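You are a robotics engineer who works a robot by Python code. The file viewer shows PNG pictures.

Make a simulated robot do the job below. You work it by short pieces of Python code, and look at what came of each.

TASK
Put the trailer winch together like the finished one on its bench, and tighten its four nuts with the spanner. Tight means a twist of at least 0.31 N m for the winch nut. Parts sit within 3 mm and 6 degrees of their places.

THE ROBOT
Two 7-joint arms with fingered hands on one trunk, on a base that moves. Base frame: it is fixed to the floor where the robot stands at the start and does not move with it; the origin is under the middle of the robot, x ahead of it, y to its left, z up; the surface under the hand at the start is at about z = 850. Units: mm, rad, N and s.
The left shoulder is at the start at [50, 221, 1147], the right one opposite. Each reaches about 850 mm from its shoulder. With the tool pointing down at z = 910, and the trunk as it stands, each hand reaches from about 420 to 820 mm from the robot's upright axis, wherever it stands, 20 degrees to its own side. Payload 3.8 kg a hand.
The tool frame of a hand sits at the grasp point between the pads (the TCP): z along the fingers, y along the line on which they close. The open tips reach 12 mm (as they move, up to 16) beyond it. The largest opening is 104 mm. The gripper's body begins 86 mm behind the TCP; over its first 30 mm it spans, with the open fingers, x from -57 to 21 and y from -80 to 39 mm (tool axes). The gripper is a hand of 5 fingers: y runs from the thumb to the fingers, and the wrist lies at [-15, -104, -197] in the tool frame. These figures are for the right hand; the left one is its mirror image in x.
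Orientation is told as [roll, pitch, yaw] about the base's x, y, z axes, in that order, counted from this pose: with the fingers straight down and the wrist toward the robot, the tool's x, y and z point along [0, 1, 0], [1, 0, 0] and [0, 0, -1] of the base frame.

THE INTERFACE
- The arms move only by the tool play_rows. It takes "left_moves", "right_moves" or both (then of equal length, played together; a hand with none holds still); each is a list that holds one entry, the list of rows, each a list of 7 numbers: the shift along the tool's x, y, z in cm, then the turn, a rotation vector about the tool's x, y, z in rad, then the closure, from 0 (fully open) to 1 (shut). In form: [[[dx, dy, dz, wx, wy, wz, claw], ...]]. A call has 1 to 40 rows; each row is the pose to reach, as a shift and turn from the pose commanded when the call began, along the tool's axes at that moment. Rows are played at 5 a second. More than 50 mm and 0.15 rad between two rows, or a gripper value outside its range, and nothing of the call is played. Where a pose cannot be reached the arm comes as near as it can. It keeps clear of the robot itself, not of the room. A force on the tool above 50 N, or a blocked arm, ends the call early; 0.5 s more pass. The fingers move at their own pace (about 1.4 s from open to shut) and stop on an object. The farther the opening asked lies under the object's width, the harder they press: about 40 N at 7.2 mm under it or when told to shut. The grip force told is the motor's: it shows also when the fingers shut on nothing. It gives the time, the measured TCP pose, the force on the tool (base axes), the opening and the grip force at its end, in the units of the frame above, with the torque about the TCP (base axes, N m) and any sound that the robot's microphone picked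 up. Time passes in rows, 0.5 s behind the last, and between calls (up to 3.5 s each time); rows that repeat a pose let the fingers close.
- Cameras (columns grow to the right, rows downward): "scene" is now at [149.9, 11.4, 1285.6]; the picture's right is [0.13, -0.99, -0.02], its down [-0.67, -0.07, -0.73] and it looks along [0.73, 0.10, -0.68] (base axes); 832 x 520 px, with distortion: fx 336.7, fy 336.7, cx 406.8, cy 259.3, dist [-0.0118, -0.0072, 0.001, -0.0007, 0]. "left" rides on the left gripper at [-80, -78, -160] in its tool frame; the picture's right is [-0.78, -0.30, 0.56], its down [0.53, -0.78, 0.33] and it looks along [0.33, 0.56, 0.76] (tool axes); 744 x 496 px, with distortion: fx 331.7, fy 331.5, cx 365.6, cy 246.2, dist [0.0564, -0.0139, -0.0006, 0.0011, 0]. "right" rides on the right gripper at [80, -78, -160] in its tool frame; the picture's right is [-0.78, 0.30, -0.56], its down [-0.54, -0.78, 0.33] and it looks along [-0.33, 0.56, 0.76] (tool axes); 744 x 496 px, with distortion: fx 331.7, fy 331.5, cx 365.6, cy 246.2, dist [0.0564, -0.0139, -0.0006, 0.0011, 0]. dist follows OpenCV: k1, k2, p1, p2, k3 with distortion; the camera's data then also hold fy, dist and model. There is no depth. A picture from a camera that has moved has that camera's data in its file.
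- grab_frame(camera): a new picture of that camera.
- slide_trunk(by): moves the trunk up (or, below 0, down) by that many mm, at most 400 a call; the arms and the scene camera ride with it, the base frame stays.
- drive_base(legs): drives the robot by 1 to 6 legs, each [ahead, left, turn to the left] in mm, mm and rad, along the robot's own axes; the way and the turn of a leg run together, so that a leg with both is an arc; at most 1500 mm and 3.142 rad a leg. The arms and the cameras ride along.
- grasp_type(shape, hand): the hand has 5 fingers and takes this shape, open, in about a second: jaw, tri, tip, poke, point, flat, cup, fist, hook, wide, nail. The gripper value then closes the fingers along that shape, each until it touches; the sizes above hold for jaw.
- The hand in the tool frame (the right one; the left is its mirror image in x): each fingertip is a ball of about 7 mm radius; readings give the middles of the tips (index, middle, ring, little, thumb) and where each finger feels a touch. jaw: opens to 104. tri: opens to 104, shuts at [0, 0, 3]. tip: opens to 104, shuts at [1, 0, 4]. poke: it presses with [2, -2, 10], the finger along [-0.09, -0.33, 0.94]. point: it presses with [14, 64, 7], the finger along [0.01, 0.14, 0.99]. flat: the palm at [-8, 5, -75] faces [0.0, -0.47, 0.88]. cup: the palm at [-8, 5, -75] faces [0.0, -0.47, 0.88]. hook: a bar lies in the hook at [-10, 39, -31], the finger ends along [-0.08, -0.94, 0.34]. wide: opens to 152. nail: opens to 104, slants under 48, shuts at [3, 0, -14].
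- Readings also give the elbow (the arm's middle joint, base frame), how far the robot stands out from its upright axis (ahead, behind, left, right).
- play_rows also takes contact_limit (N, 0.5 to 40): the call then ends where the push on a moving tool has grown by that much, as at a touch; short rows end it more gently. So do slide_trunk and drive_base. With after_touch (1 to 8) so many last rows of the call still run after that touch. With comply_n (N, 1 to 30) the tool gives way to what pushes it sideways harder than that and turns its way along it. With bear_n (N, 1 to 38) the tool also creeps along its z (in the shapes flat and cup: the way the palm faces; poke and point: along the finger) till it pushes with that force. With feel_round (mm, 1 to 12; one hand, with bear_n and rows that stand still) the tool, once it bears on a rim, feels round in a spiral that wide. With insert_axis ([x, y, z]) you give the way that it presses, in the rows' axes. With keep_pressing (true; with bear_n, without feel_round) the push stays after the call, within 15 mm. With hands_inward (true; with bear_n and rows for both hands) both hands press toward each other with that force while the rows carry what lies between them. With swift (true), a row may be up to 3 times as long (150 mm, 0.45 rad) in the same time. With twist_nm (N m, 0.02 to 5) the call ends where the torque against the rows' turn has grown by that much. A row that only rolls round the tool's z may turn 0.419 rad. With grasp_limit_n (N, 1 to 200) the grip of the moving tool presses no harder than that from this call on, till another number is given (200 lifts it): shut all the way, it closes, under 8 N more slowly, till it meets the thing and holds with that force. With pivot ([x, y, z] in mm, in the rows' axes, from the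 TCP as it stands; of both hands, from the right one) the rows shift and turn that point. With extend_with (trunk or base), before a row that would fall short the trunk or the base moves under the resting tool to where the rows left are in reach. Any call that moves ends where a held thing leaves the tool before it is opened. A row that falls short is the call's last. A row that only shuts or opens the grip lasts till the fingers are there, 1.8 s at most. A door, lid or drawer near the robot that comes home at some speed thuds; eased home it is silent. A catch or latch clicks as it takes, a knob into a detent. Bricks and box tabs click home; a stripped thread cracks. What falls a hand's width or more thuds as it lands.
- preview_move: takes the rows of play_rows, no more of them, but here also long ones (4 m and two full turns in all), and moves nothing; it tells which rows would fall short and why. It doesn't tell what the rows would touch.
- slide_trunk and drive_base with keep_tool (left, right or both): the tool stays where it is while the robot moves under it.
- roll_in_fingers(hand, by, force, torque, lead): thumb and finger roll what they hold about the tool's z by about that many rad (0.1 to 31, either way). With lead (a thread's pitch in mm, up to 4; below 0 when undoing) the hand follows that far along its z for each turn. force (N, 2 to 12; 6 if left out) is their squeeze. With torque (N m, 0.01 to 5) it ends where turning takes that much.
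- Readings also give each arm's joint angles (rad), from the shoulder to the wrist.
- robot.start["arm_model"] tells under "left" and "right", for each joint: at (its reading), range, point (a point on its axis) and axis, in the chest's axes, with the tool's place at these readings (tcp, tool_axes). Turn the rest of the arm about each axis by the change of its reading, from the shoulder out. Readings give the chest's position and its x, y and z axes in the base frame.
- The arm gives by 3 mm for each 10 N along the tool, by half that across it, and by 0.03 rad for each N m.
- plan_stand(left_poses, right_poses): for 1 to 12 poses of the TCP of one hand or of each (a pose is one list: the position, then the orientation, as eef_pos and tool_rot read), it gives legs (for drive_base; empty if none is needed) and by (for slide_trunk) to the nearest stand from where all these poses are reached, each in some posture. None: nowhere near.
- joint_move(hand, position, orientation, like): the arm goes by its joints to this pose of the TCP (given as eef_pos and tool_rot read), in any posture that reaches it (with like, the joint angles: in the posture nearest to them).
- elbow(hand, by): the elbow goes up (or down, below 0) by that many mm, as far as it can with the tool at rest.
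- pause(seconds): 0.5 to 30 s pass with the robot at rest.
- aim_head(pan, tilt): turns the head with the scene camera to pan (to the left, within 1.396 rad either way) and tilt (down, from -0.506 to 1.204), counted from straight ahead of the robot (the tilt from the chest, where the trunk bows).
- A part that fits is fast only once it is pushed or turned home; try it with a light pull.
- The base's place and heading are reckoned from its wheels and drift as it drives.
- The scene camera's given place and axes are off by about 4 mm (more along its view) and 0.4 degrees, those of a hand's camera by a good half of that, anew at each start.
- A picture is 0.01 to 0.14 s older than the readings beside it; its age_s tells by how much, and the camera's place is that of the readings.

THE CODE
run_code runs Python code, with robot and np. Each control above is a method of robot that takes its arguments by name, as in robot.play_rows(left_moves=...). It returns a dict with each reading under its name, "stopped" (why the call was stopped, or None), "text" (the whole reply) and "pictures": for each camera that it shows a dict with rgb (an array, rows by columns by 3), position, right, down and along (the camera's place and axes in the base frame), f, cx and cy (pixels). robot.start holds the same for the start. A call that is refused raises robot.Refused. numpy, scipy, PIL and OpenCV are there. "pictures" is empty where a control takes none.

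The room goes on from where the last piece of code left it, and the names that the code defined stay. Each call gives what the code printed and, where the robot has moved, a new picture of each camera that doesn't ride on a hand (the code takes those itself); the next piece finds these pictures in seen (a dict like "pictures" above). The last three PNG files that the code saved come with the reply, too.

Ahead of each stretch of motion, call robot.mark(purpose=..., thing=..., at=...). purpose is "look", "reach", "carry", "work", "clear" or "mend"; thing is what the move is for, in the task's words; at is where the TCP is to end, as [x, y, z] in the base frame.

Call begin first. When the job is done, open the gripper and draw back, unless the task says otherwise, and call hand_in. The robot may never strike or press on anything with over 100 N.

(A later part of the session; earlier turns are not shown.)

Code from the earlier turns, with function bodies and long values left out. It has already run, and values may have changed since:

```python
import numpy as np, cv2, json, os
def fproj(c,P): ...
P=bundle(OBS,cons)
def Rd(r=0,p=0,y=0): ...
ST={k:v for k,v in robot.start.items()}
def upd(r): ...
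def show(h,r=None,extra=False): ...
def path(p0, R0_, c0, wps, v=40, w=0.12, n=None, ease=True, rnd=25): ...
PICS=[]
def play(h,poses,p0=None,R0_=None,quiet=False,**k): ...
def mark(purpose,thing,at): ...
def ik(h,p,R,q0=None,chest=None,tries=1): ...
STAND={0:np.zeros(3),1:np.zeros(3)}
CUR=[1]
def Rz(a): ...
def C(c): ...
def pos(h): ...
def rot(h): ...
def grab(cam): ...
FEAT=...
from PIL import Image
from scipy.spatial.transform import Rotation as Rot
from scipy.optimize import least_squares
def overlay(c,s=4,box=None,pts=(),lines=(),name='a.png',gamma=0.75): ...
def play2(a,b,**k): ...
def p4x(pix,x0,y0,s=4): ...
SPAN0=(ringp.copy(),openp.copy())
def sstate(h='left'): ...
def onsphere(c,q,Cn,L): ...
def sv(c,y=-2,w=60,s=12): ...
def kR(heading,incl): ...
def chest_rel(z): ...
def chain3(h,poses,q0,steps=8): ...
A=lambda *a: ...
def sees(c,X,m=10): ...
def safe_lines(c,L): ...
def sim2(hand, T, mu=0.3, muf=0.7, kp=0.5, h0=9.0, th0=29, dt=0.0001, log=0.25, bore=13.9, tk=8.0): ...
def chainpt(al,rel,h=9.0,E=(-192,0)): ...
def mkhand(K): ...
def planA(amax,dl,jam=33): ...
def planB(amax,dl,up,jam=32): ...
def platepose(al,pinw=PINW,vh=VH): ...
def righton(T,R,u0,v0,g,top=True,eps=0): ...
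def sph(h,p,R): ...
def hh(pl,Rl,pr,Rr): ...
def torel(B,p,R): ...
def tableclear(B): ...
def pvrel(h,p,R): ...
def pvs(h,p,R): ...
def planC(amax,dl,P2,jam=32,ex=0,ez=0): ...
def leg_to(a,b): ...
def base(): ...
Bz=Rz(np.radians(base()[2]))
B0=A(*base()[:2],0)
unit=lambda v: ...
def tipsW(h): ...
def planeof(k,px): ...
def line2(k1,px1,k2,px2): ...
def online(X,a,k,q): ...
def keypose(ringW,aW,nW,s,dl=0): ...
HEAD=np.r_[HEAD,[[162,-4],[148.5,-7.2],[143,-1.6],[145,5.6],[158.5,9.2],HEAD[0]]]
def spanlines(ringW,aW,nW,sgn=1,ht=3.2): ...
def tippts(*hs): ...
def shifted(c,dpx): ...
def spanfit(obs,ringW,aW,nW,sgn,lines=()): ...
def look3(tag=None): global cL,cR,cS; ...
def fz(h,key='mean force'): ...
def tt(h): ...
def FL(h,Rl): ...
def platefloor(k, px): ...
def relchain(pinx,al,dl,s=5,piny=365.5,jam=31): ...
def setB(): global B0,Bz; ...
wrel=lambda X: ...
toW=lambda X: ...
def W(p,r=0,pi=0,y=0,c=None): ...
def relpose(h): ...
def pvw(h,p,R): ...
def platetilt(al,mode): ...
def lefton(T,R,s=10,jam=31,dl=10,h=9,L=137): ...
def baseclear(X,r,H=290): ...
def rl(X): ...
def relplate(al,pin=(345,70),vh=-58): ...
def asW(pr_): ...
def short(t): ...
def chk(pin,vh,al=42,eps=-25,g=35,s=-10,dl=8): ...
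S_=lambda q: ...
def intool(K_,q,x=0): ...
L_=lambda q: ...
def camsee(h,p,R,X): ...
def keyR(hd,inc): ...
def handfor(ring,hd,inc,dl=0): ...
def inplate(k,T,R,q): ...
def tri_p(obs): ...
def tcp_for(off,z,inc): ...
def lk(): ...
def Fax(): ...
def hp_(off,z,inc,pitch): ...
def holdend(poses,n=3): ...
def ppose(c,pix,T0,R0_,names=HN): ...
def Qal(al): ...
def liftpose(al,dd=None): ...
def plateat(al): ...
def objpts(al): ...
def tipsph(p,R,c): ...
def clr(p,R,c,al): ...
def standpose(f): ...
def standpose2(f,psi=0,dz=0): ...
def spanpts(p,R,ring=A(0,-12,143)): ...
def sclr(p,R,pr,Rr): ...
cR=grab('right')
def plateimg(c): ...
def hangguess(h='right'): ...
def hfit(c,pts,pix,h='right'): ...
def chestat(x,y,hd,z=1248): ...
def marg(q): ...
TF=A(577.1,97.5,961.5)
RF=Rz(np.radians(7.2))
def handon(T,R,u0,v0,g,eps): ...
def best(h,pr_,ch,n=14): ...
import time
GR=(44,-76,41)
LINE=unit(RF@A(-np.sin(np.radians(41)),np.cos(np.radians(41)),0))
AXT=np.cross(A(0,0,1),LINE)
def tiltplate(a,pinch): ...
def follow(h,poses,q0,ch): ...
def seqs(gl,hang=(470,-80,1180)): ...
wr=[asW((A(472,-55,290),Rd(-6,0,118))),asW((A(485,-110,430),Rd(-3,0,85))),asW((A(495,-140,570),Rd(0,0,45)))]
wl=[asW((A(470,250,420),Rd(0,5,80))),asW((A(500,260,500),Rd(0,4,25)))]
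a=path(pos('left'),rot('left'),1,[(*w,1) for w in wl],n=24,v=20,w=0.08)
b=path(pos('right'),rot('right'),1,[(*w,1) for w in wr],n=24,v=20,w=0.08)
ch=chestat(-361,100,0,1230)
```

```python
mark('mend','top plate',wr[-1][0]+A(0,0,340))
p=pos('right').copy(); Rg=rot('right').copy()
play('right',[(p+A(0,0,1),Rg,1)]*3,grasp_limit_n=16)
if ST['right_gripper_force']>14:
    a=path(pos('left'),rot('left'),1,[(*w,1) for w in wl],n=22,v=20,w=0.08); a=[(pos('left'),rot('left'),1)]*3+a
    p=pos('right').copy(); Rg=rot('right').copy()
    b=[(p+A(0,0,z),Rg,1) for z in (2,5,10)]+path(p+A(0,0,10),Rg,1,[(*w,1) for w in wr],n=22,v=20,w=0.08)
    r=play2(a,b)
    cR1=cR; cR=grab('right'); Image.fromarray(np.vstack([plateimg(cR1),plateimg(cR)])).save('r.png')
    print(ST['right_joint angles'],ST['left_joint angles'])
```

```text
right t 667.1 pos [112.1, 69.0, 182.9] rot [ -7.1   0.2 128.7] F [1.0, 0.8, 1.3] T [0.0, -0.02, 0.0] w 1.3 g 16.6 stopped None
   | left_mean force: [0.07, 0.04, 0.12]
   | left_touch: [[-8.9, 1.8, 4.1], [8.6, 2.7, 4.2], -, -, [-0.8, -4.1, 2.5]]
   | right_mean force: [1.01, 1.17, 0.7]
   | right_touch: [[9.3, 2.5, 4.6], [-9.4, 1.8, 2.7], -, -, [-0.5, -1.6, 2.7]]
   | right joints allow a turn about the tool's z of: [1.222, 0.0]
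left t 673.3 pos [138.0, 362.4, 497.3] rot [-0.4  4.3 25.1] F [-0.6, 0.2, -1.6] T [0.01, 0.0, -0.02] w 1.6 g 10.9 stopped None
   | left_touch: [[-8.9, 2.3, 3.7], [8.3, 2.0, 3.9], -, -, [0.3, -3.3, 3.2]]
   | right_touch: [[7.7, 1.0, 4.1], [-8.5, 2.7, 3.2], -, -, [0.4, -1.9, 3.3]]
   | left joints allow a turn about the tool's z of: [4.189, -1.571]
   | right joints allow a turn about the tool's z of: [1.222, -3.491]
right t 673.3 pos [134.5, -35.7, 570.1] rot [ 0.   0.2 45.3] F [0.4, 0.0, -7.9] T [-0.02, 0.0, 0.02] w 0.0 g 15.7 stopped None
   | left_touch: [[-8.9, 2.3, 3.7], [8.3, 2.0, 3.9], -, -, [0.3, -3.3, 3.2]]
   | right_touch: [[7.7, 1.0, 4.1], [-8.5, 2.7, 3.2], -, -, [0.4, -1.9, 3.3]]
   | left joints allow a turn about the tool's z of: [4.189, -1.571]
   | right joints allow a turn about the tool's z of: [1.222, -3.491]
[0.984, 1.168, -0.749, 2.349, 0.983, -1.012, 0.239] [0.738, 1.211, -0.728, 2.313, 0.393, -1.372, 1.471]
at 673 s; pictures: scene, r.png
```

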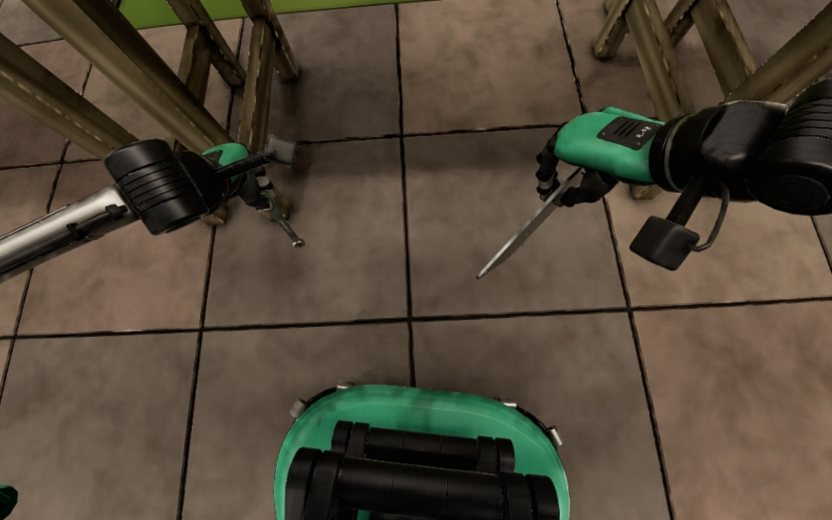

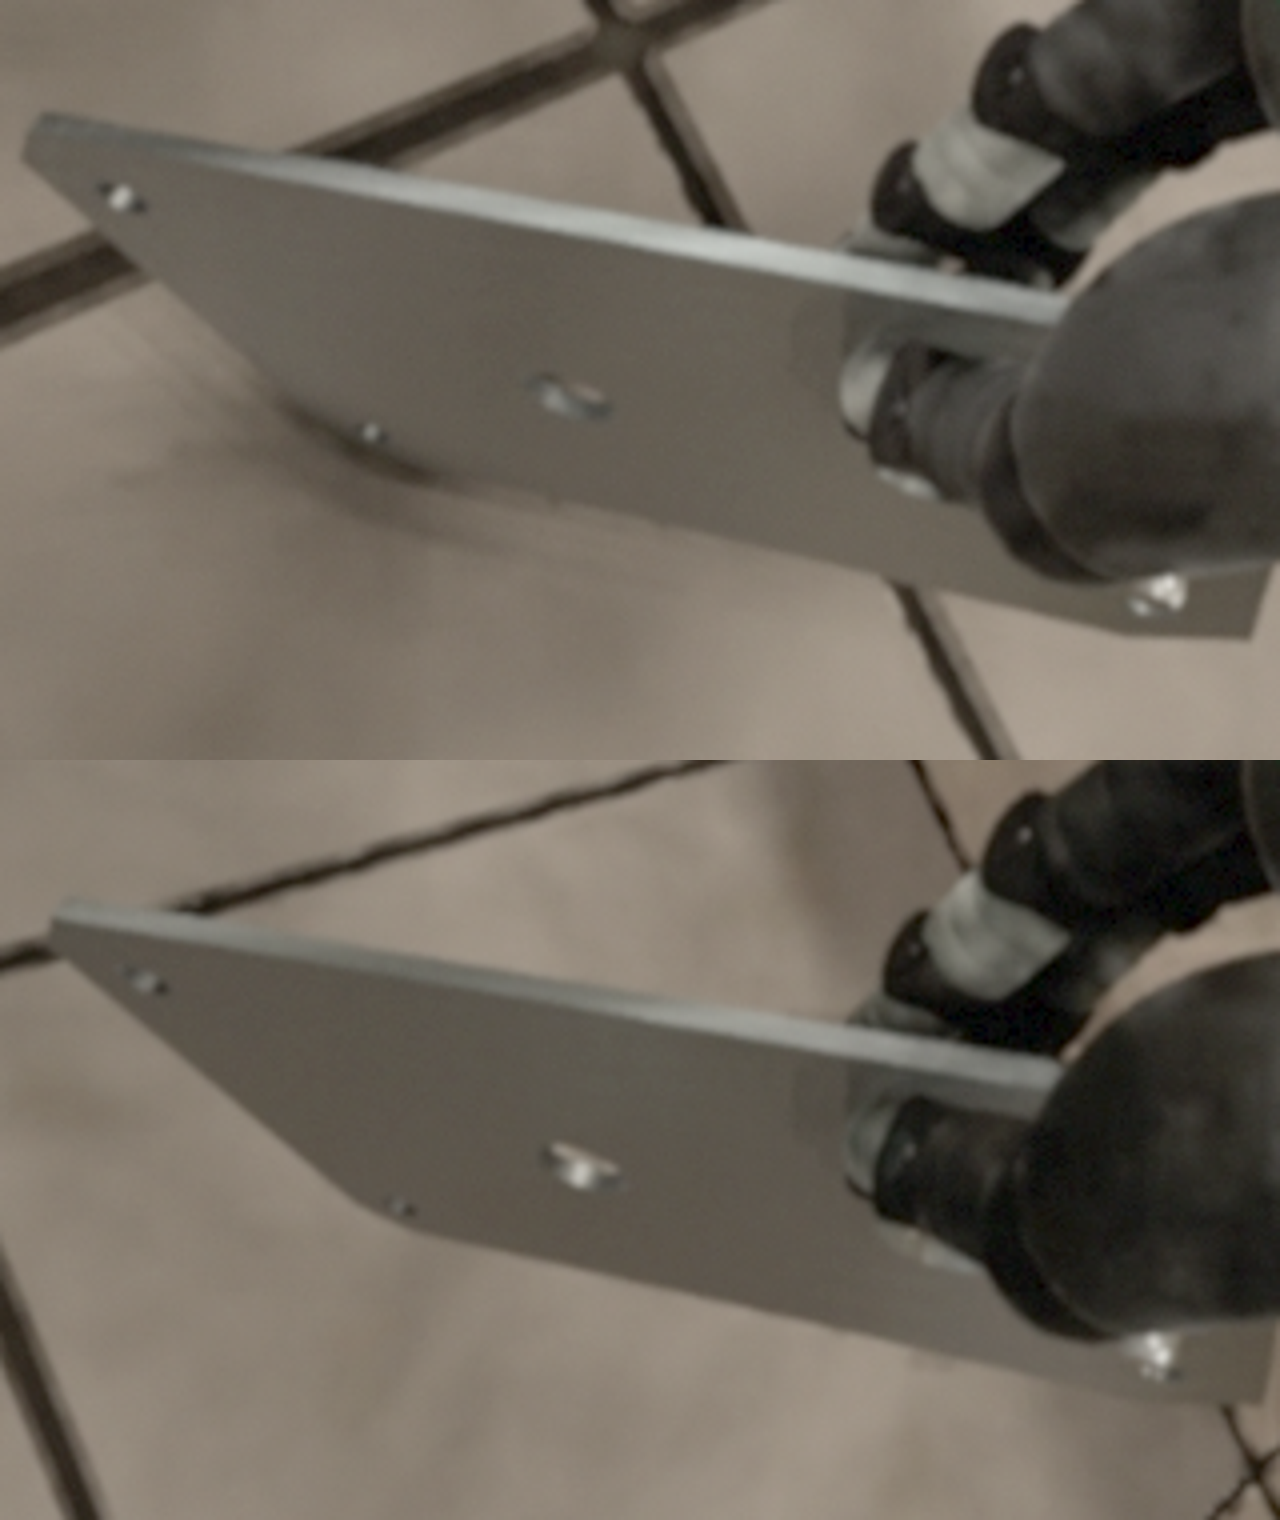

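```python
r=upd(robot.slide_trunk(by=345,contact_limit=15)); show('right',r,True); print(ST['chest position'],ST['chest axes'],ST['trunk travel left (down, up)'],relpose('left'),ST['left_joint angles'])
cR1=cR; look3(); Image.fromarray(np.vstack([plateimg(cR1),plateimg(cR)])).save('r.png'); overlay(C(cS),2,None,name='s.png')
```

```text
right t 695.3 pos [136.0, -37.4, 917.3] rot [-0.2 -0.1 45.4] F [0.9, -0.5, -8.6] T [0.0, -0.01, -0.01] w 0.0 g 16.1 stopped None
   | left_touch: [[-8.0, 1.6, 3.8], [8.3, 2.3, 3.3], -, -, [0.2, -2.8, 3.3]]
   | right_touch: [[8.6, 1.6, 4.8], [-9.5, 3.1, 3.1], -, -, [0.6, -2.0, 3.1]]
   tips [[8.3, 7.6, 4.0], [-8.8, 8.1, 4.1], [-24.2, -4.2, -65.6], [-36.9, -6.2, -70.8], [0.0, -7.4, 3.8]] q [0.66, 0.799, -0.826, 1.772, 1.031, -1.007, -0.103]
[-378.4, 98.5, 1271.3] [[0.9993, 0.0022, -0.0372], [-0.0022, 1.0, 0.0001], [0.0372, -0.0001, 0.9993]] [-344.0, 112.0] (array([500.3, 258.6, 843.8]), array([ 0.1,  3.8, 24.9])) [0.367, 0.696, -0.602, 1.735, 0.255, -1.307, 1.056]
at 695 s; pictures: scene, r.png, s.png
```

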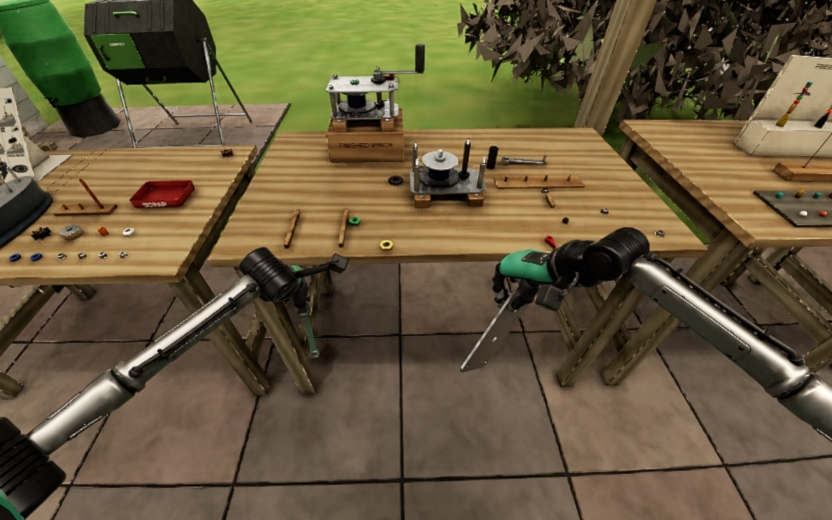

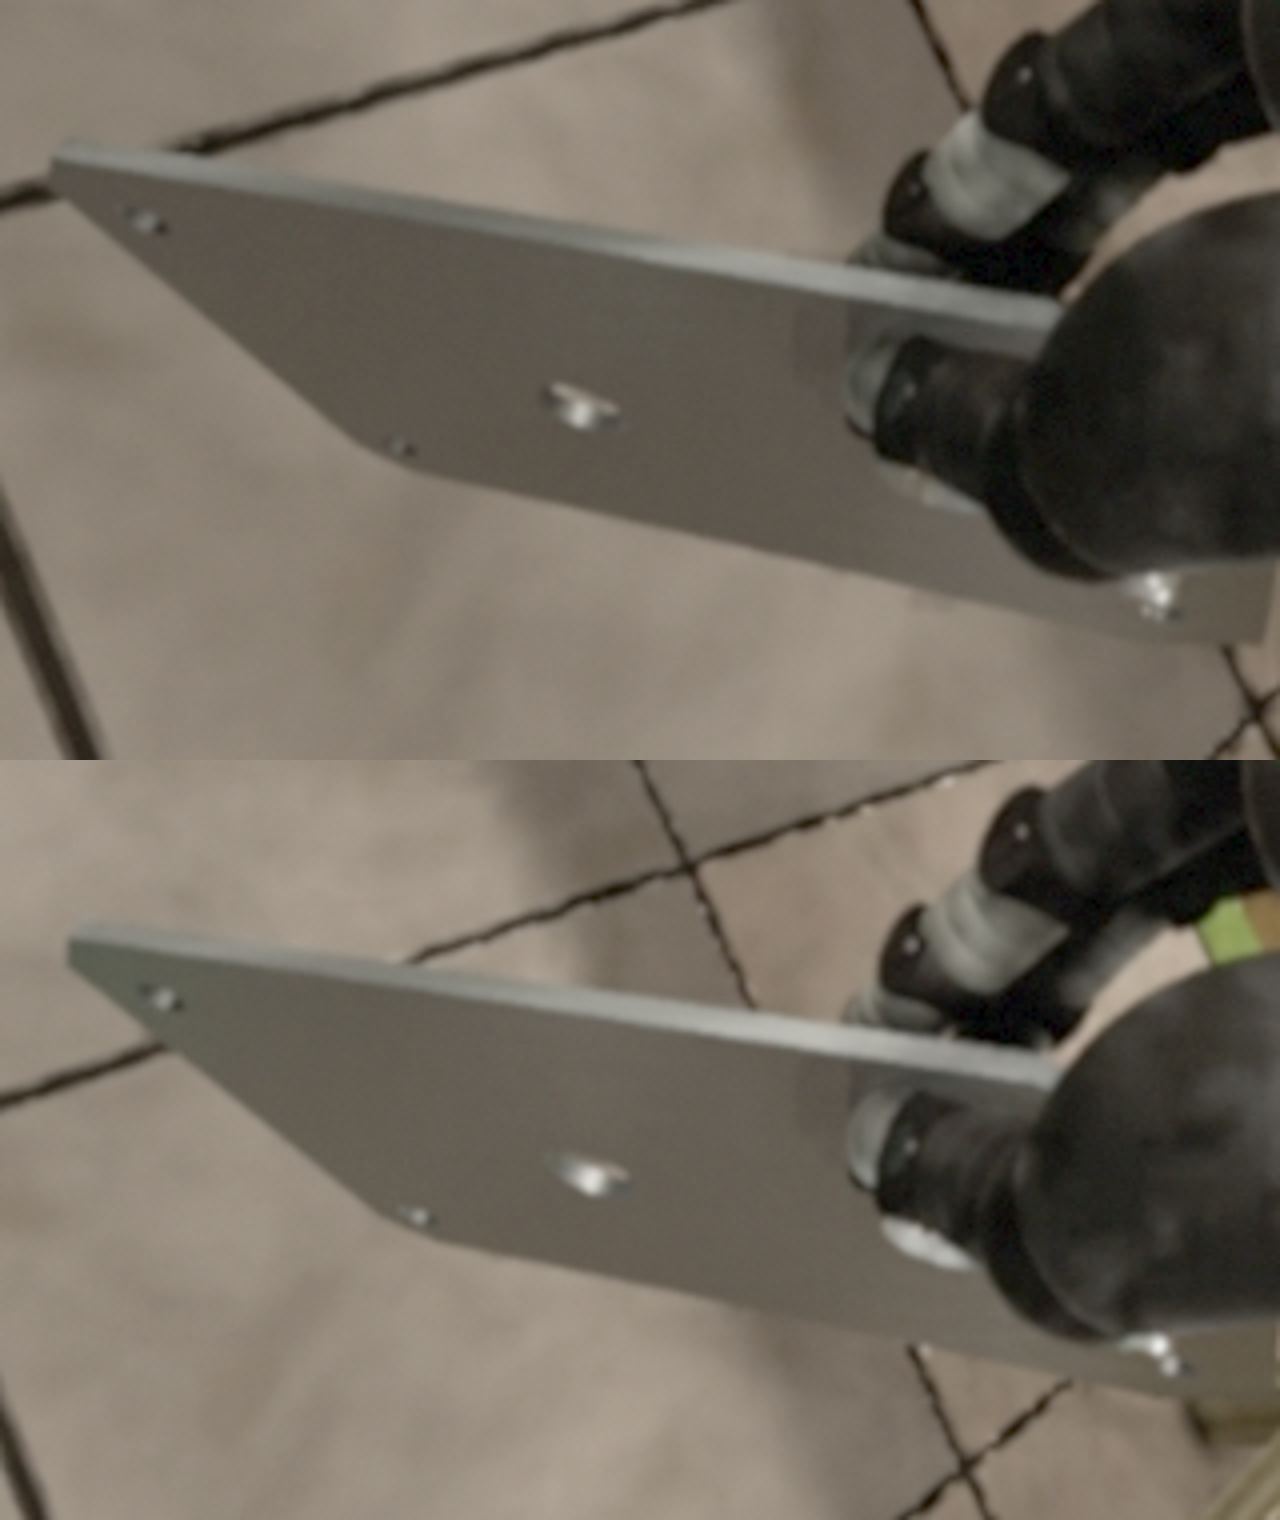

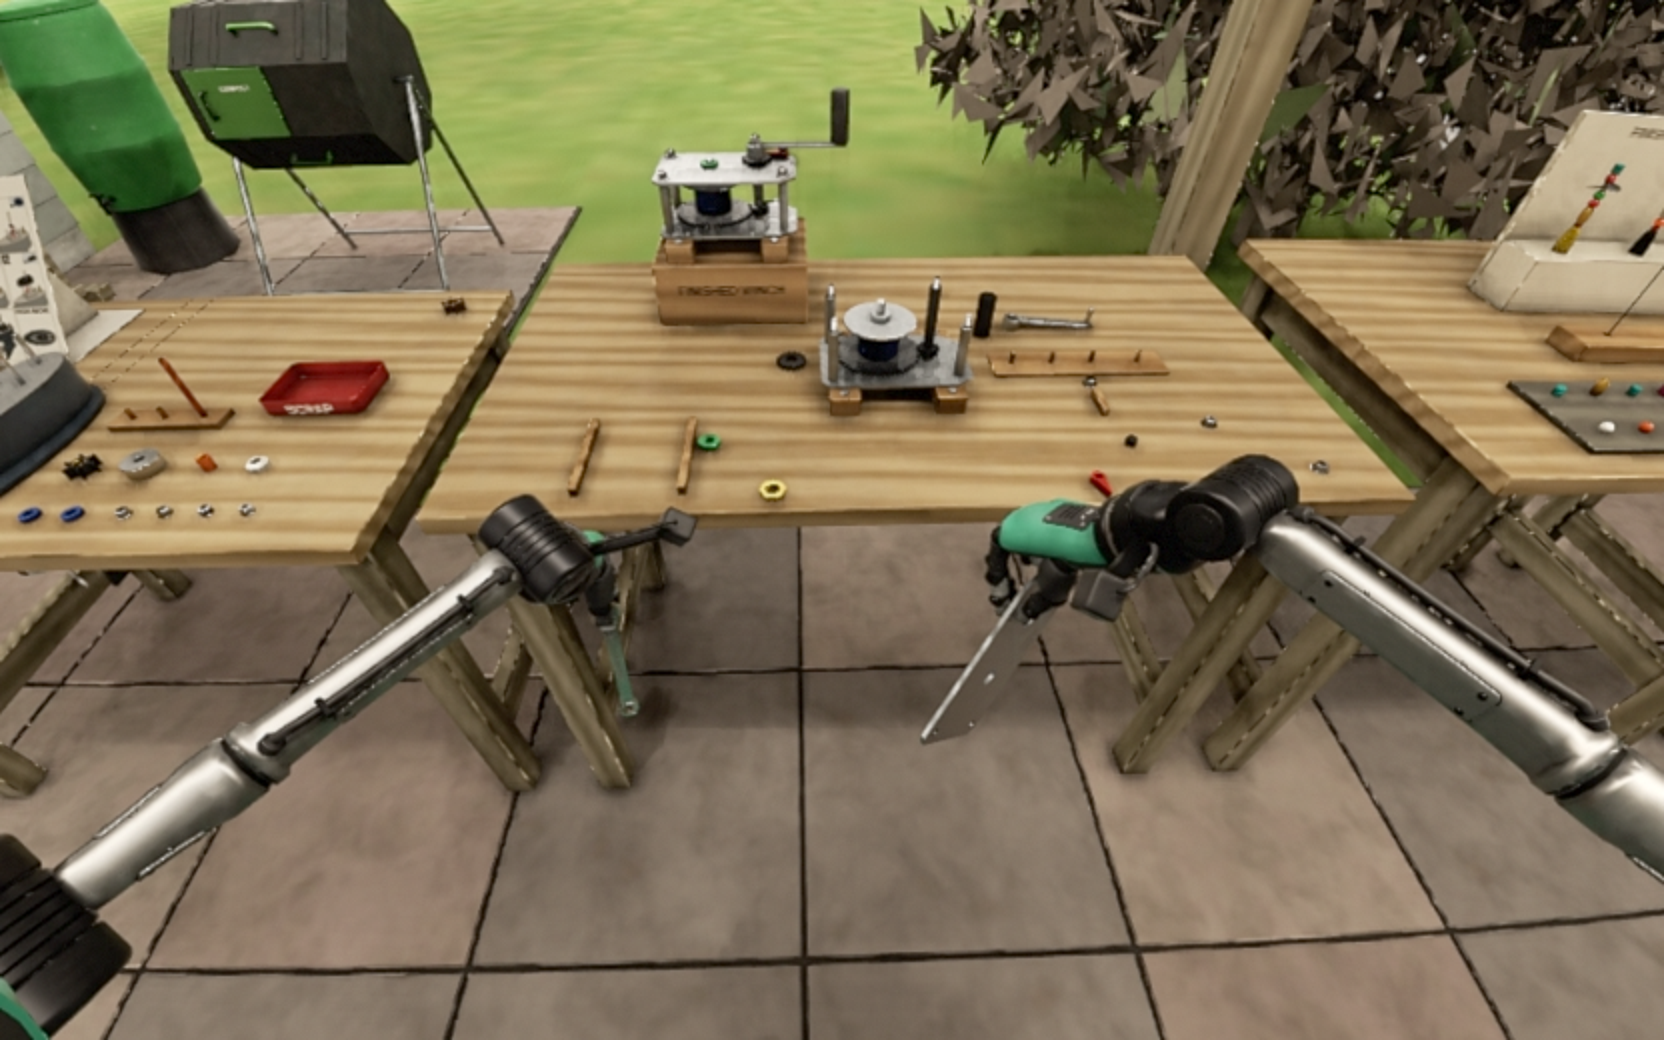

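```python
print({k:np.round(v,1).tolist() for k,v in P.items()}); print(FEAT)
pts=[(np.array([P[k] for k in P]),(255,0,0))]
overlay(C(cS),5,(310,110,600,260),pts=pts,name='s.png',gamma=0.9)
overlay(C(cS),6,(480,120,720,270),pts=pts,name='r.png',gamma=0.9)
overlay(C(cS),6,(200,110,440,270),pts=pts,name='l.png',gamma=0.9)
```

```text
{'axle_top': [577.1, 97.5, 974.1], 'pin_top': [586.0, 27.1, 1006.3], 'FR_top': [549.3, -17.1, 974.3], 'FL_top': [521.1, 156.0, 974.1], 'BL_top': [616.5, 168.2, 974.2], 'pin_bot': [586.0, 27.0, 885.3], 'FR_bot': [549.4, -17.2, 885.4], 'FL_bot': [520.9, 156.0, 885.4], 'BL_bot': [616.6, 168.1, 885.4], 'boltBR': [667.4, 13.2, 884.0], 'boltBL': [649.0, 157.1, 884.0], 'boltFR': [510.5, -6.9, 884.0], 'boltFL': [492.1, 137.0, 884.0], 'drum': [450.0, 8.7, 895.2], 'washer': [393.8, -94.4, 857.4], 'cornerBR1': [655.4, 11.7, 883.8], 'sp1': [632.4, -101.8, 930.1], 'sp2': [640.3, -161.1, 930.2], 'sp3': [648.0, -220.7, 930.1], 'nut1': [596.6, -210.9, 860.2], 'grip': [718.5, -64.2, 919.8], 'crankhub': [745.9, -113.1, 871.0], 'crankpin': [764.9, -238.3, 882.9], 'cap': [459.1, -238.4, 857.8], 'gear': [645.2, 335.1, 871.0], 'ratchet': [607.6, 225.6, 859.6], 'm_nutpin': [812.2, 297.4, 1105.7], 'm_nutFR': [776.1, 253.9, 1073.8], 'm_griptop': [827.3, 174.2, 1163.5], 'm_boltFR': [736.6, 263.7, 985.1], 'm_boltFL': [720.0, 408.3, 984.2], 'm_axle': [803.3, 368.4, 1073.8], 'm_nutFL': [747.8, 426.5, 1074.1], 'm_nutBL': [842.0, 437.9, 1073.9], 'm_pawlcap': [846.0, 262.0, 1083.0], 'pinion': [844.3, -292.5, 952.6], 'nut2': [515.4, -356.8, 858.4], 'flange': [565.7, 504.5, 863.8], 'green': [399.2, 304.6, 863.1], 'yellow': [320.5, 215.0, 854.0]}
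{'axle_top': (4.43, -1), 'pin_top': (3.0, -1), 'FR_top': (2.9, 0), 'FL_top': (2.9, 0), 'BL_top': (2.9, 0), 'boltFL': (4.7, -1), 'boltFR': (4.7, -1), 'boltBR': (4.7, -1), 'boltBL': (4.7, -1)}
at 695 s; pictures: s.png, r.png, l.png
```

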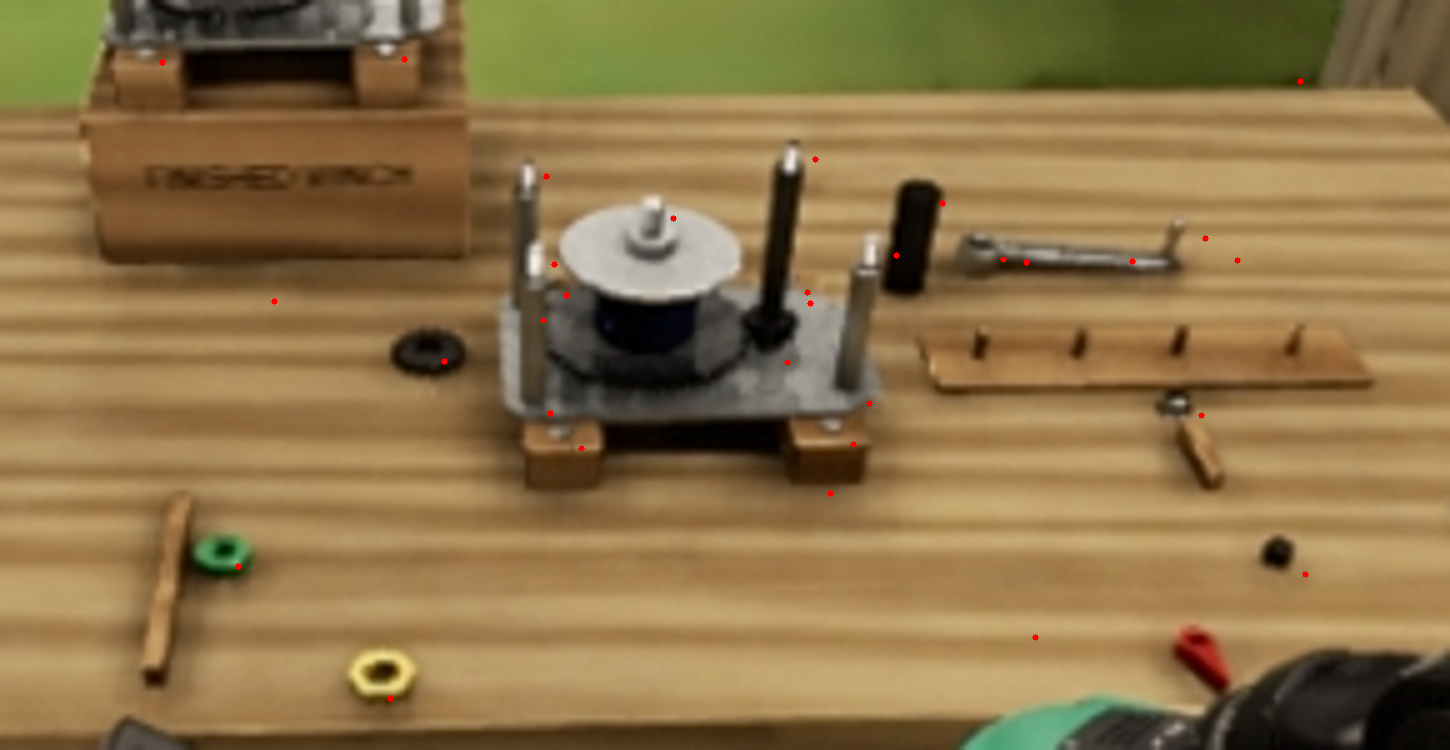

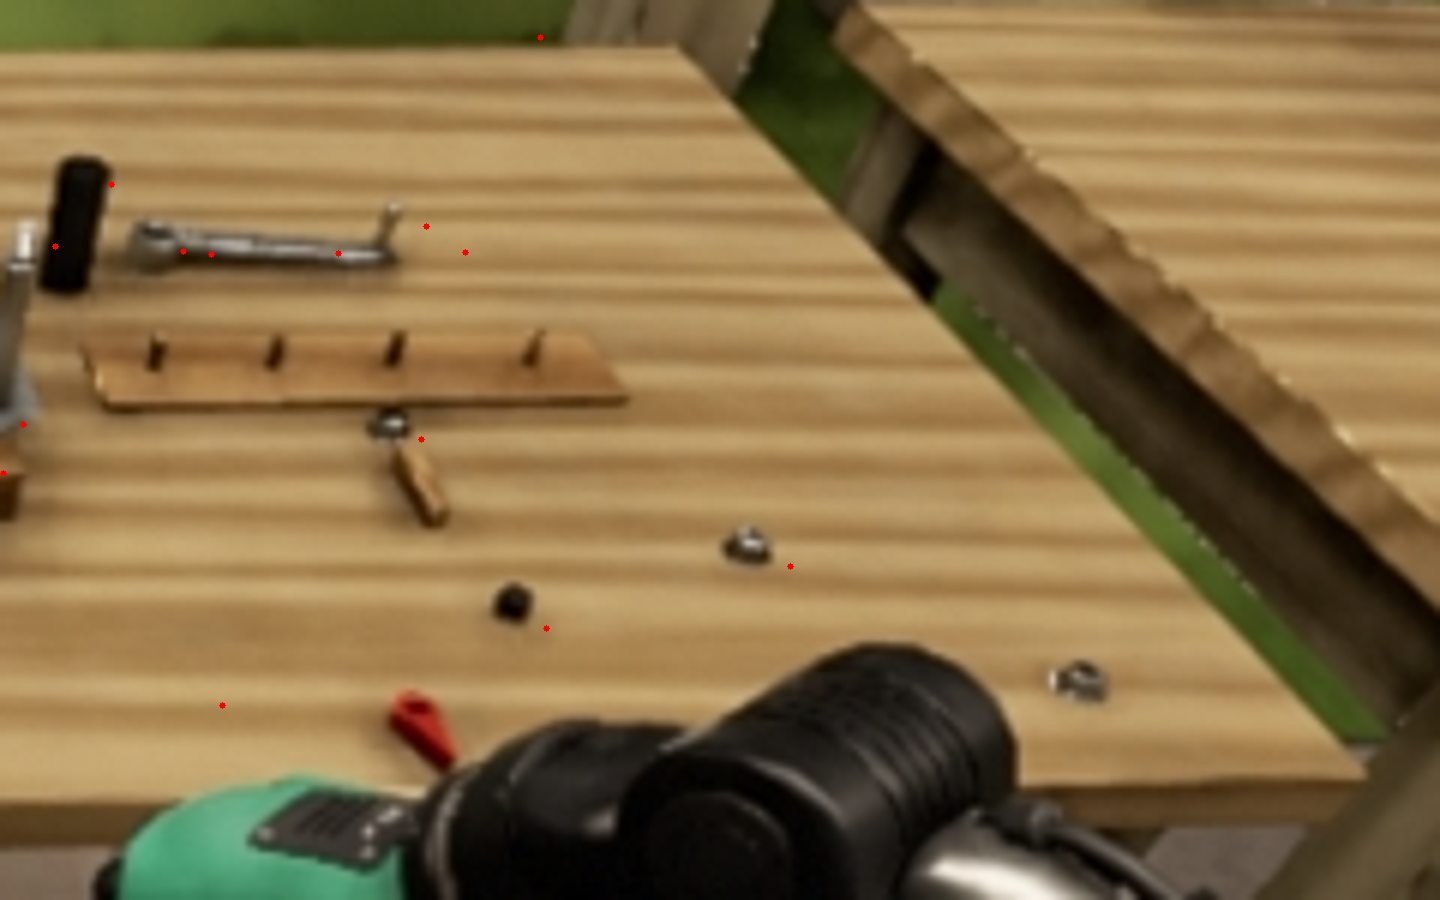

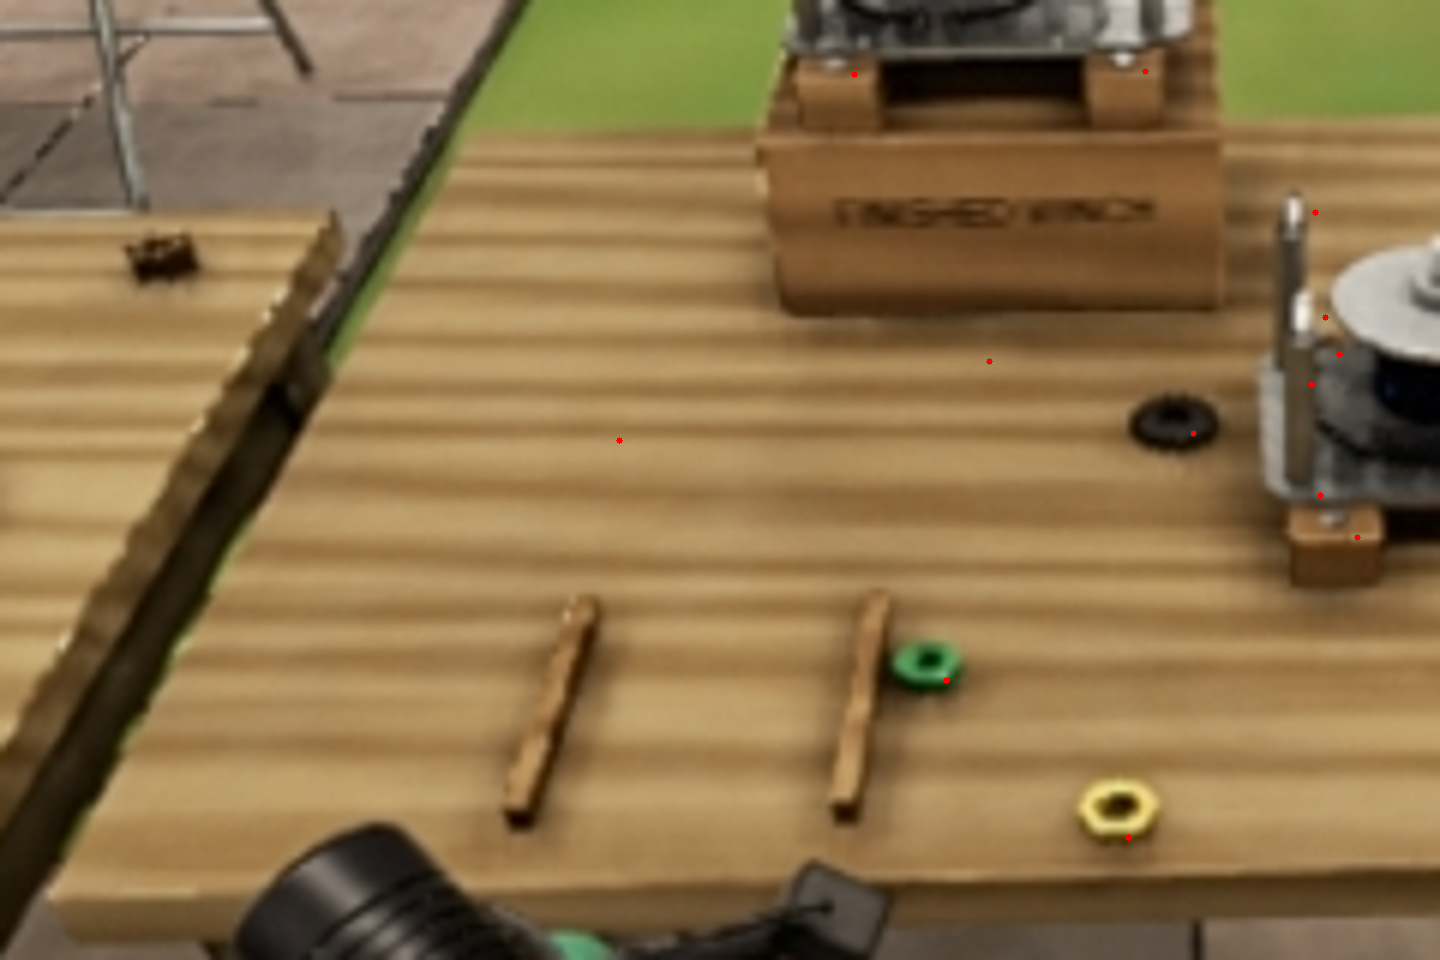

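```python
def newstand(c,obs,verbose=True):
    i=max(STAND)+1; s0=np.array(STAND[CUR[0]],float); c['stand']=i; c['d']=np.zeros(6)
    def f(x):
        STAND[i]=s0+x*A(1,1,.001); return np.r_[np.concatenate([fproj(C(c),np.array(X,float))[0]-np.array(q) for X,q in obs]),x*0.01]
    s=least_squares(f,np.zeros(3),loss='soft_l1',f_scale=0.7); f(s.x); CUR[0]=i; setB()
    if verbose: print('stand',i,STAND[i],np.round(s.fun[:-3],1), 'base',B0.round(1),np.degrees(np.arctan2(Bz[1,0],Bz[0,0])).round(2))
z5=lambda q:p4x([q],310,110,5)[0]; z6=lambda q:p4x([q],480,120,6)[0]; z7=lambda q:p4x([q],200,110,6)[0]
obs=[(P['axle_top'],z5((653,201))),(P['pin_top'],z5((793,145))),(P['FR_top'],z5((872,238))),(P['FL_top'],z5((536,246))),(P['BL_top'],z5((528,163))),(P['boltFL'],z5((560,430))),(P['boltFR'],z5((833,426))),(P['grip'],z5((919,186))),(P['cap'],z6((513,598))),(P['nut2'],z6((747,540))),(P['yellow'],z7((1119,805))),(P['m_boltFL'],z7((836,60))),(P['m_boltFR'],z7((1123,58))),(P['crankpin'],z6((395,207)))]
newstand(cS,obs)
```

```text
stand 7 [-17.6   -5.74  -0.01] [ 0.   0.1 -0.1 -0.5  0.1 -0.2 -0.   0.4 -0.  -0.2  0.8 -0.2 -0.3 -0.3  0.   0.4 -0.3  0.1  0.7 -0.5 -1.2  0.7  0.1  0.4  0.3 -0.1 -0.2 -0.1] base [-378.   98.    0.] -0.29
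at 695 s; pictures: none, as the robot has not moved
```

```python
def seqs2(gl,hang,dyaw=0):
    pm=TF+RF@A(GR[0],GR[1],-2); hang=np.array(hang,float)
    st=[(0,pm,-25,0),(0,pm+A(0,0,60),-25,0),(0,(pm*.5+hang*.5)*A(1,1,0)+A(0,0,1050),-25,.5),(25,A(*hang[:2],1090),-15,1),(50,A(*hang[:2],1140),-3,1),(70,A(*hang[:2],1165),5,1),(90,hang,10,1)]
    def pl(a,p,k):
        T,R=tiltplate(a,p); Z=Rz(np.radians(dyaw*k)); return p+Z@(T-p),Z@R
    r=[handon(*pl(a,p,k),*GR,e) for a,p,e,k in st]
    l=[handon(*pl(a,p,k),-51,36,gl,-25) for a,p,e,k in st]
    return r,l
qR0=A(1.47,0.2,-1.78,0.45,2.21,-1.43,1.34); qL0=A(1.34,0.71,-1.6,1.87,0.9,-1.14,-2.17)
def score(st,hang,dyaw,gl=262):
    ch=chestat(*st,1271); r,l=seqs2(gl,hang,dyaw)
    a,qa=follow('right',r,qR0,ch); b,qb=follow('left',l,qL0,ch)
    f=lambda o:[float(m if e<1 else -e) for e,m,j in o]
    return f(a),f(b),qa,qb
t0=time.time()
for st in [(70,-170,26),(60,-210,26),(80,-230,32),(90,-150,18)]:
    for hang,dyaw in [((480,-120,1180),0),((480,-120,1180),-25),((520,-150,1180),-25),((480,-120,1180),20)]:
        a,b,qa,qb=score(st,hang,dyaw); print(st,hang,dyaw,'R',a,'L',b)
print(time.time()-t0)
```

```text
(70, -170, 26) (480, -120, 1180) 0 R [0.36, 0.55, 0.7, 0.52, 0.41, 0.3, 0.29] L [0.65, 0.59, 0.25, -13.9, 0.13, 0.36, 0.41]
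(70, -170, 26) (480, -120, 1180) -25 R [0.36, 0.55, 0.74, 0.37, 0.3, 0.28, 0.29] L [0.65, 0.59, 0.36, 0.22, 0.37, 0.42, 0.49]
(70, -170, 26) (520, -150, 1180) -25 R [0.36, 0.55, 0.75, 0.47, 0.37, 0.29, 0.29] L [0.65, 0.59, 0.43, 0.34, 0.36, 0.46, 0.56]
(70, -170, 26) (480, -120, 1180) 20 R [0.36, 0.55, 0.59, 0.52, 0.4, 0.32, 0.3] L [0.65, 0.59, 0.22, 0.02, 0.19, 0.41, 0.39]
(60, -210, 26) (480, -120, 1180) 0 R [-19.7, -12.2, 0.68, 0.61, 0.43, 0.3, 0.29] L [0.52, 0.5, 0.3, -8.1, 0.15, 0.42, 0.79]
(60, -210, 26) (480, -120, 1180) -25 R [-19.7, -12.2, 0.77, 0.39, 0.3, 0.29, 0.29] L [0.52, 0.5, 0.38, 0.19, 0.29, 0.42, 0.53]
(60, -210, 26) (520, -150, 1180) -25 R [-19.7, -12.2, 0.76, 0.54, 0.41, 0.3, 0.29] L [0.52, 0.5, 0.41, 0.28, 0.49, 0.51, 0.58]
(60, -210, 26) (480, -120, 1180) 20 R [-19.7, -12.2, 0.56, 0.53, 0.42, 0.34, 0.3] L [0.52, 0.5, 0.24, -6.2, 0.15, 0.35, 0.36]
(80, -230, 32) (480, -120, 1180) 0 R [0.39, 0.59, 0.73, 0.51, 0.43, 0.3, 0.29] L [0.44, 0.42, 0.32, -4.7, 0.16, 0.42, 0.72]
(80, -230, 32) (480, -120, 1180) -25 R [0.39, 0.59, 0.73, 0.28, 0.28, 0.28, 0.27] L [0.44, 0.42, 0.3, -7.2, 0.28, 0.46, 0.58]
(80, -230, 32) (520, -150, 1180) -25 R [0.39, 0.59, 0.74, 0.42, 0.31, 0.28, 0.29] L [0.44, 0.42, 0.32, 0.08, 0.3, 0.43, 0.55]
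(80, -230, 32) (480, -120, 1180) 20 R [0.39, 0.59, 0.65, 0.56, 0.42, 0.33, 0.3] L [0.44, 0.42, 0.25, -15.4, 0.12, 0.3, 0.32]
(90, -150, 18) (480, -120, 1180) 0 R [0.17, 0.49, 0.66, 0.54, 0.41, 0.3, 0.29] L [0.44, 0.38, 0.07, -46.5, 0.03, 0.33, 0.4]
(90, -150, 18) (480, -120, 1180) -25 R [0.17, 0.49, 0.79, 0.39, 0.34, 0.29, 0.29] L [0.44, 0.38, 0.16, 0.04, 0.2, 0.43, 0.6]
(90, -150, 18) (520, -150, 1180) -25 R [0.17, 0.49, 0.75, 0.49, 0.38, 0.29, 0.29] L [0.44, 0.38, 0.23, 0.16, 0.31, 0.55, 0.66]
(90, -150, 18) (480, -120, 1180) 20 R [0.17, 0.49, 0.55, 0.5, 0.4, 0.32, 0.3] L [0.44, 0.38, 0.06, -5.8, 0.15, 0.31, 0.3]
39.65255069732666
at 695 s; pictures: none, as the robot has not moved
```

```python
print(SPAN0); print(HEAD.round(1).tolist())
X=A(560,-402,853); cand=[]
for c in PICS[:400]:
    try:
        if sees(c,X,30): cand.append((round(float(np.linalg.norm(C(c)['position']-X))),c['id'],c['cam']))
    except Exception as e: pass
print(sorted(cand)[:12])
c=PICS[sorted(cand)[0][1]]; overlay(C(c),2,None,name='r.png')
overlay(C(cS),10,(270,280,350,370),name='s.png',gamma=0.7); overlay(C(cL),6,(330,270,490,390),name='l.png',gamma=0.6)
```

```text
(array([ 427.3, -422.5,  855. ]), array([ 575.5, -399.5,  855. ]))
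[[158.9, 11.2], [156.8, 12.6], [154.6, 13.7], [152.2, 14.4], [149.7, 14.6], [147.2, 14.4], [144.8, 13.8], [142.5, 12.8], [140.4, 11.4], [138.6, 9.7], [137.1, 7.7], [136.0, 5.4], [135.2, 3.1], [134.9, 0.6], [135.0, -1.9], [135.6, -4.4], [136.5, -6.7], [137.9, -8.8], [139.5, -10.7], [141.5, -12.2], [143.7, -13.4], [146.1, -14.2], [148.5, -14.6], [151.0, -14.5], [153.5, -14.0], [155.8, -13.2], [158.0, -11.9], [159.9, -10.3], [161.5, -8.3], [162.7, -6.2], [162.0, -4.0], [148.5, -7.2], [143.0, -1.6], [145.0, 5.6], [158.5, 9.2], [158.9, 11.2]]
[(170, 180, 'right'), (191, 179, 'right'), (192, 181, 'right'), (286, 177, 'right'), (305, 48, 'right'), (306, 47, 'right'), (310, 33, 'right'), (310, 45, 'right'), (318, 31, 'right'), (459, 77, 'right'), (500, 191, 'right'), (500, 195, 'right')]
at 695 s; pictures: r.png, s.png, l.png
```

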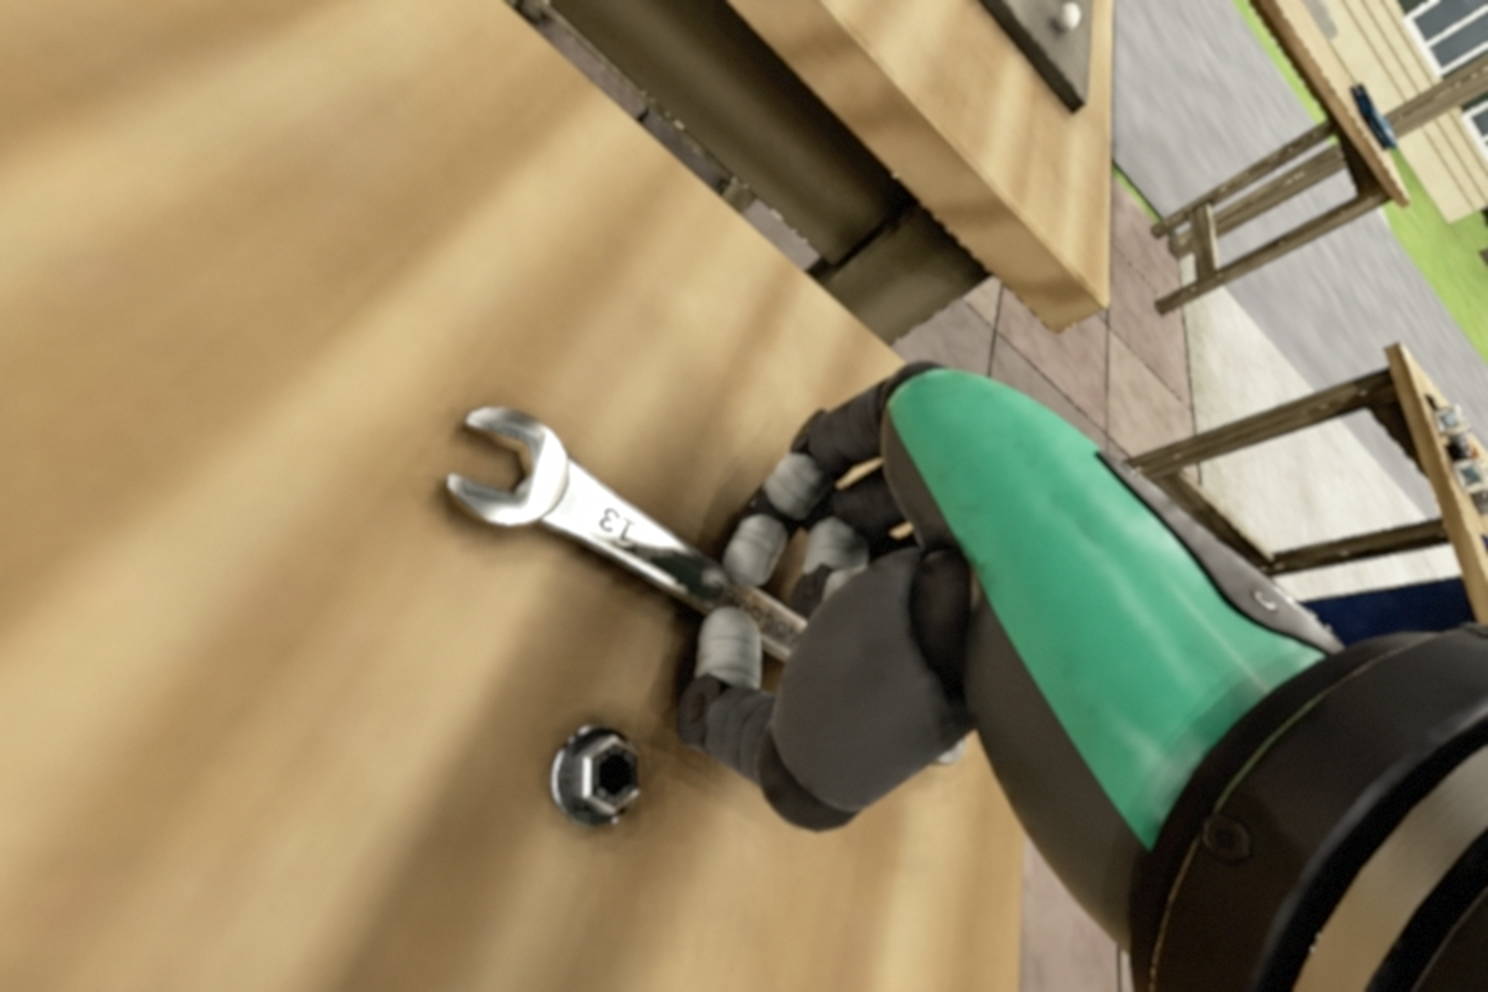

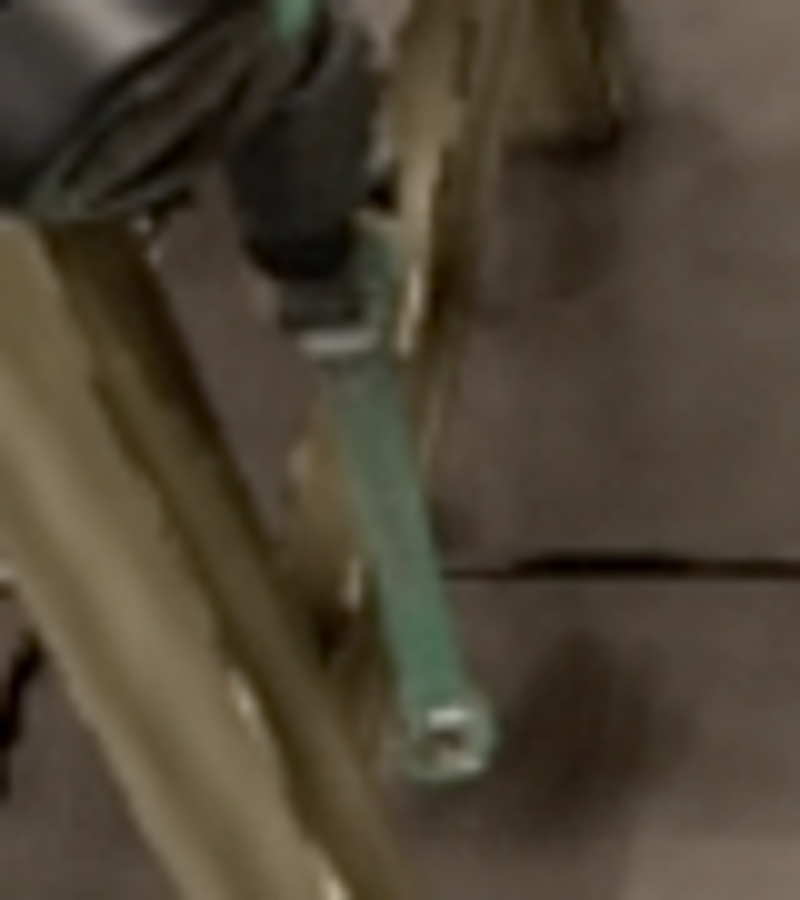

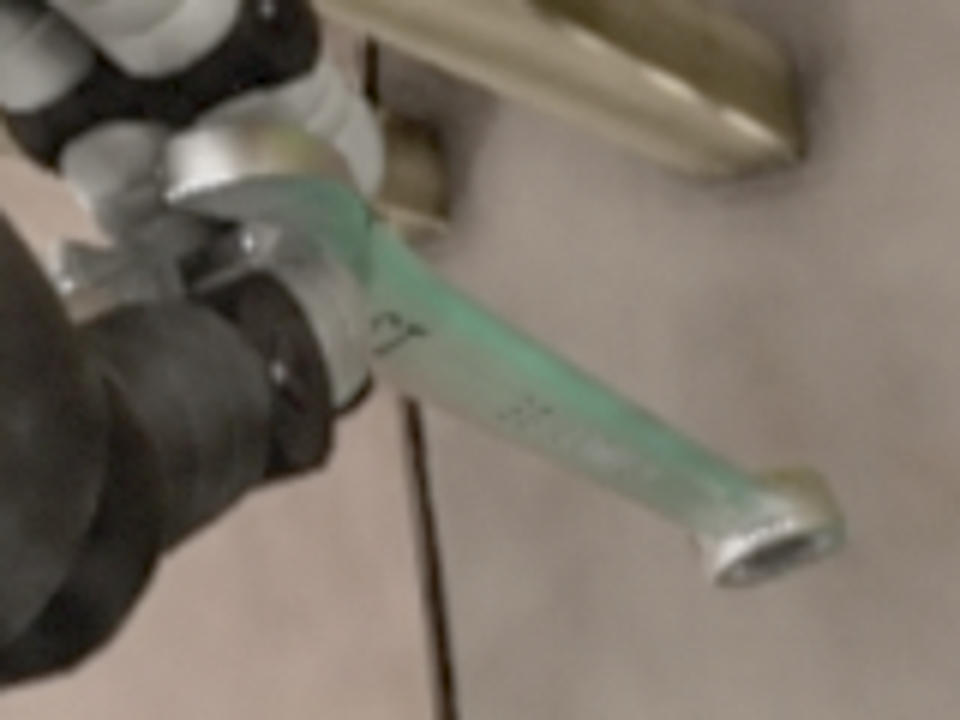

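```python
wr=[asW((A(470,-160,1050),Rd(0,0,15))),asW((A(445,-160,1165),Rd(0,5,-20)))]
wl=[asW((A(510,260,1060),Rd(0,4,15)))]
a=path(pos('left'),rot('left'),1,[(*w,1) for w in wl],n=18,v=20,w=0.08); b=path(pos('right'),rot('right'),1,[(*w,1) for w in wr],n=18,v=20,w=0.08)
print(play2(a,b,dry=True)[:400])
def truebase(): return A(B0[0],B0[1],np.degrees(np.arctan2(Bz[1,0],Bz[0,0])))
print(leg_to(truebase(),(88,-168,26)))
```

```text
every row is in reach
left fingertips at the last pose, as now bent (base frame): [[156.0, 359.0, 1054.0], [152.0, 374.0, 1054.0], [142.0, 389.0, 1124.0], [137.0, 401.0, 1129.0], [140.0, 363.0, 1057.0]]
right fingertips at the last pose, as now bent (base frame): [[91.0, -52.0, 1157.0], [86.0, -68.0, 1157.0], [75.0, -81.0, 1228.0], [69.0, -92.0, 1233.0], [75.0, -54.0, 1160.0]]
[398.59154648182704, -366.2428987110034, 0.45889194025204755]
at 695 s; pictures: scene
```

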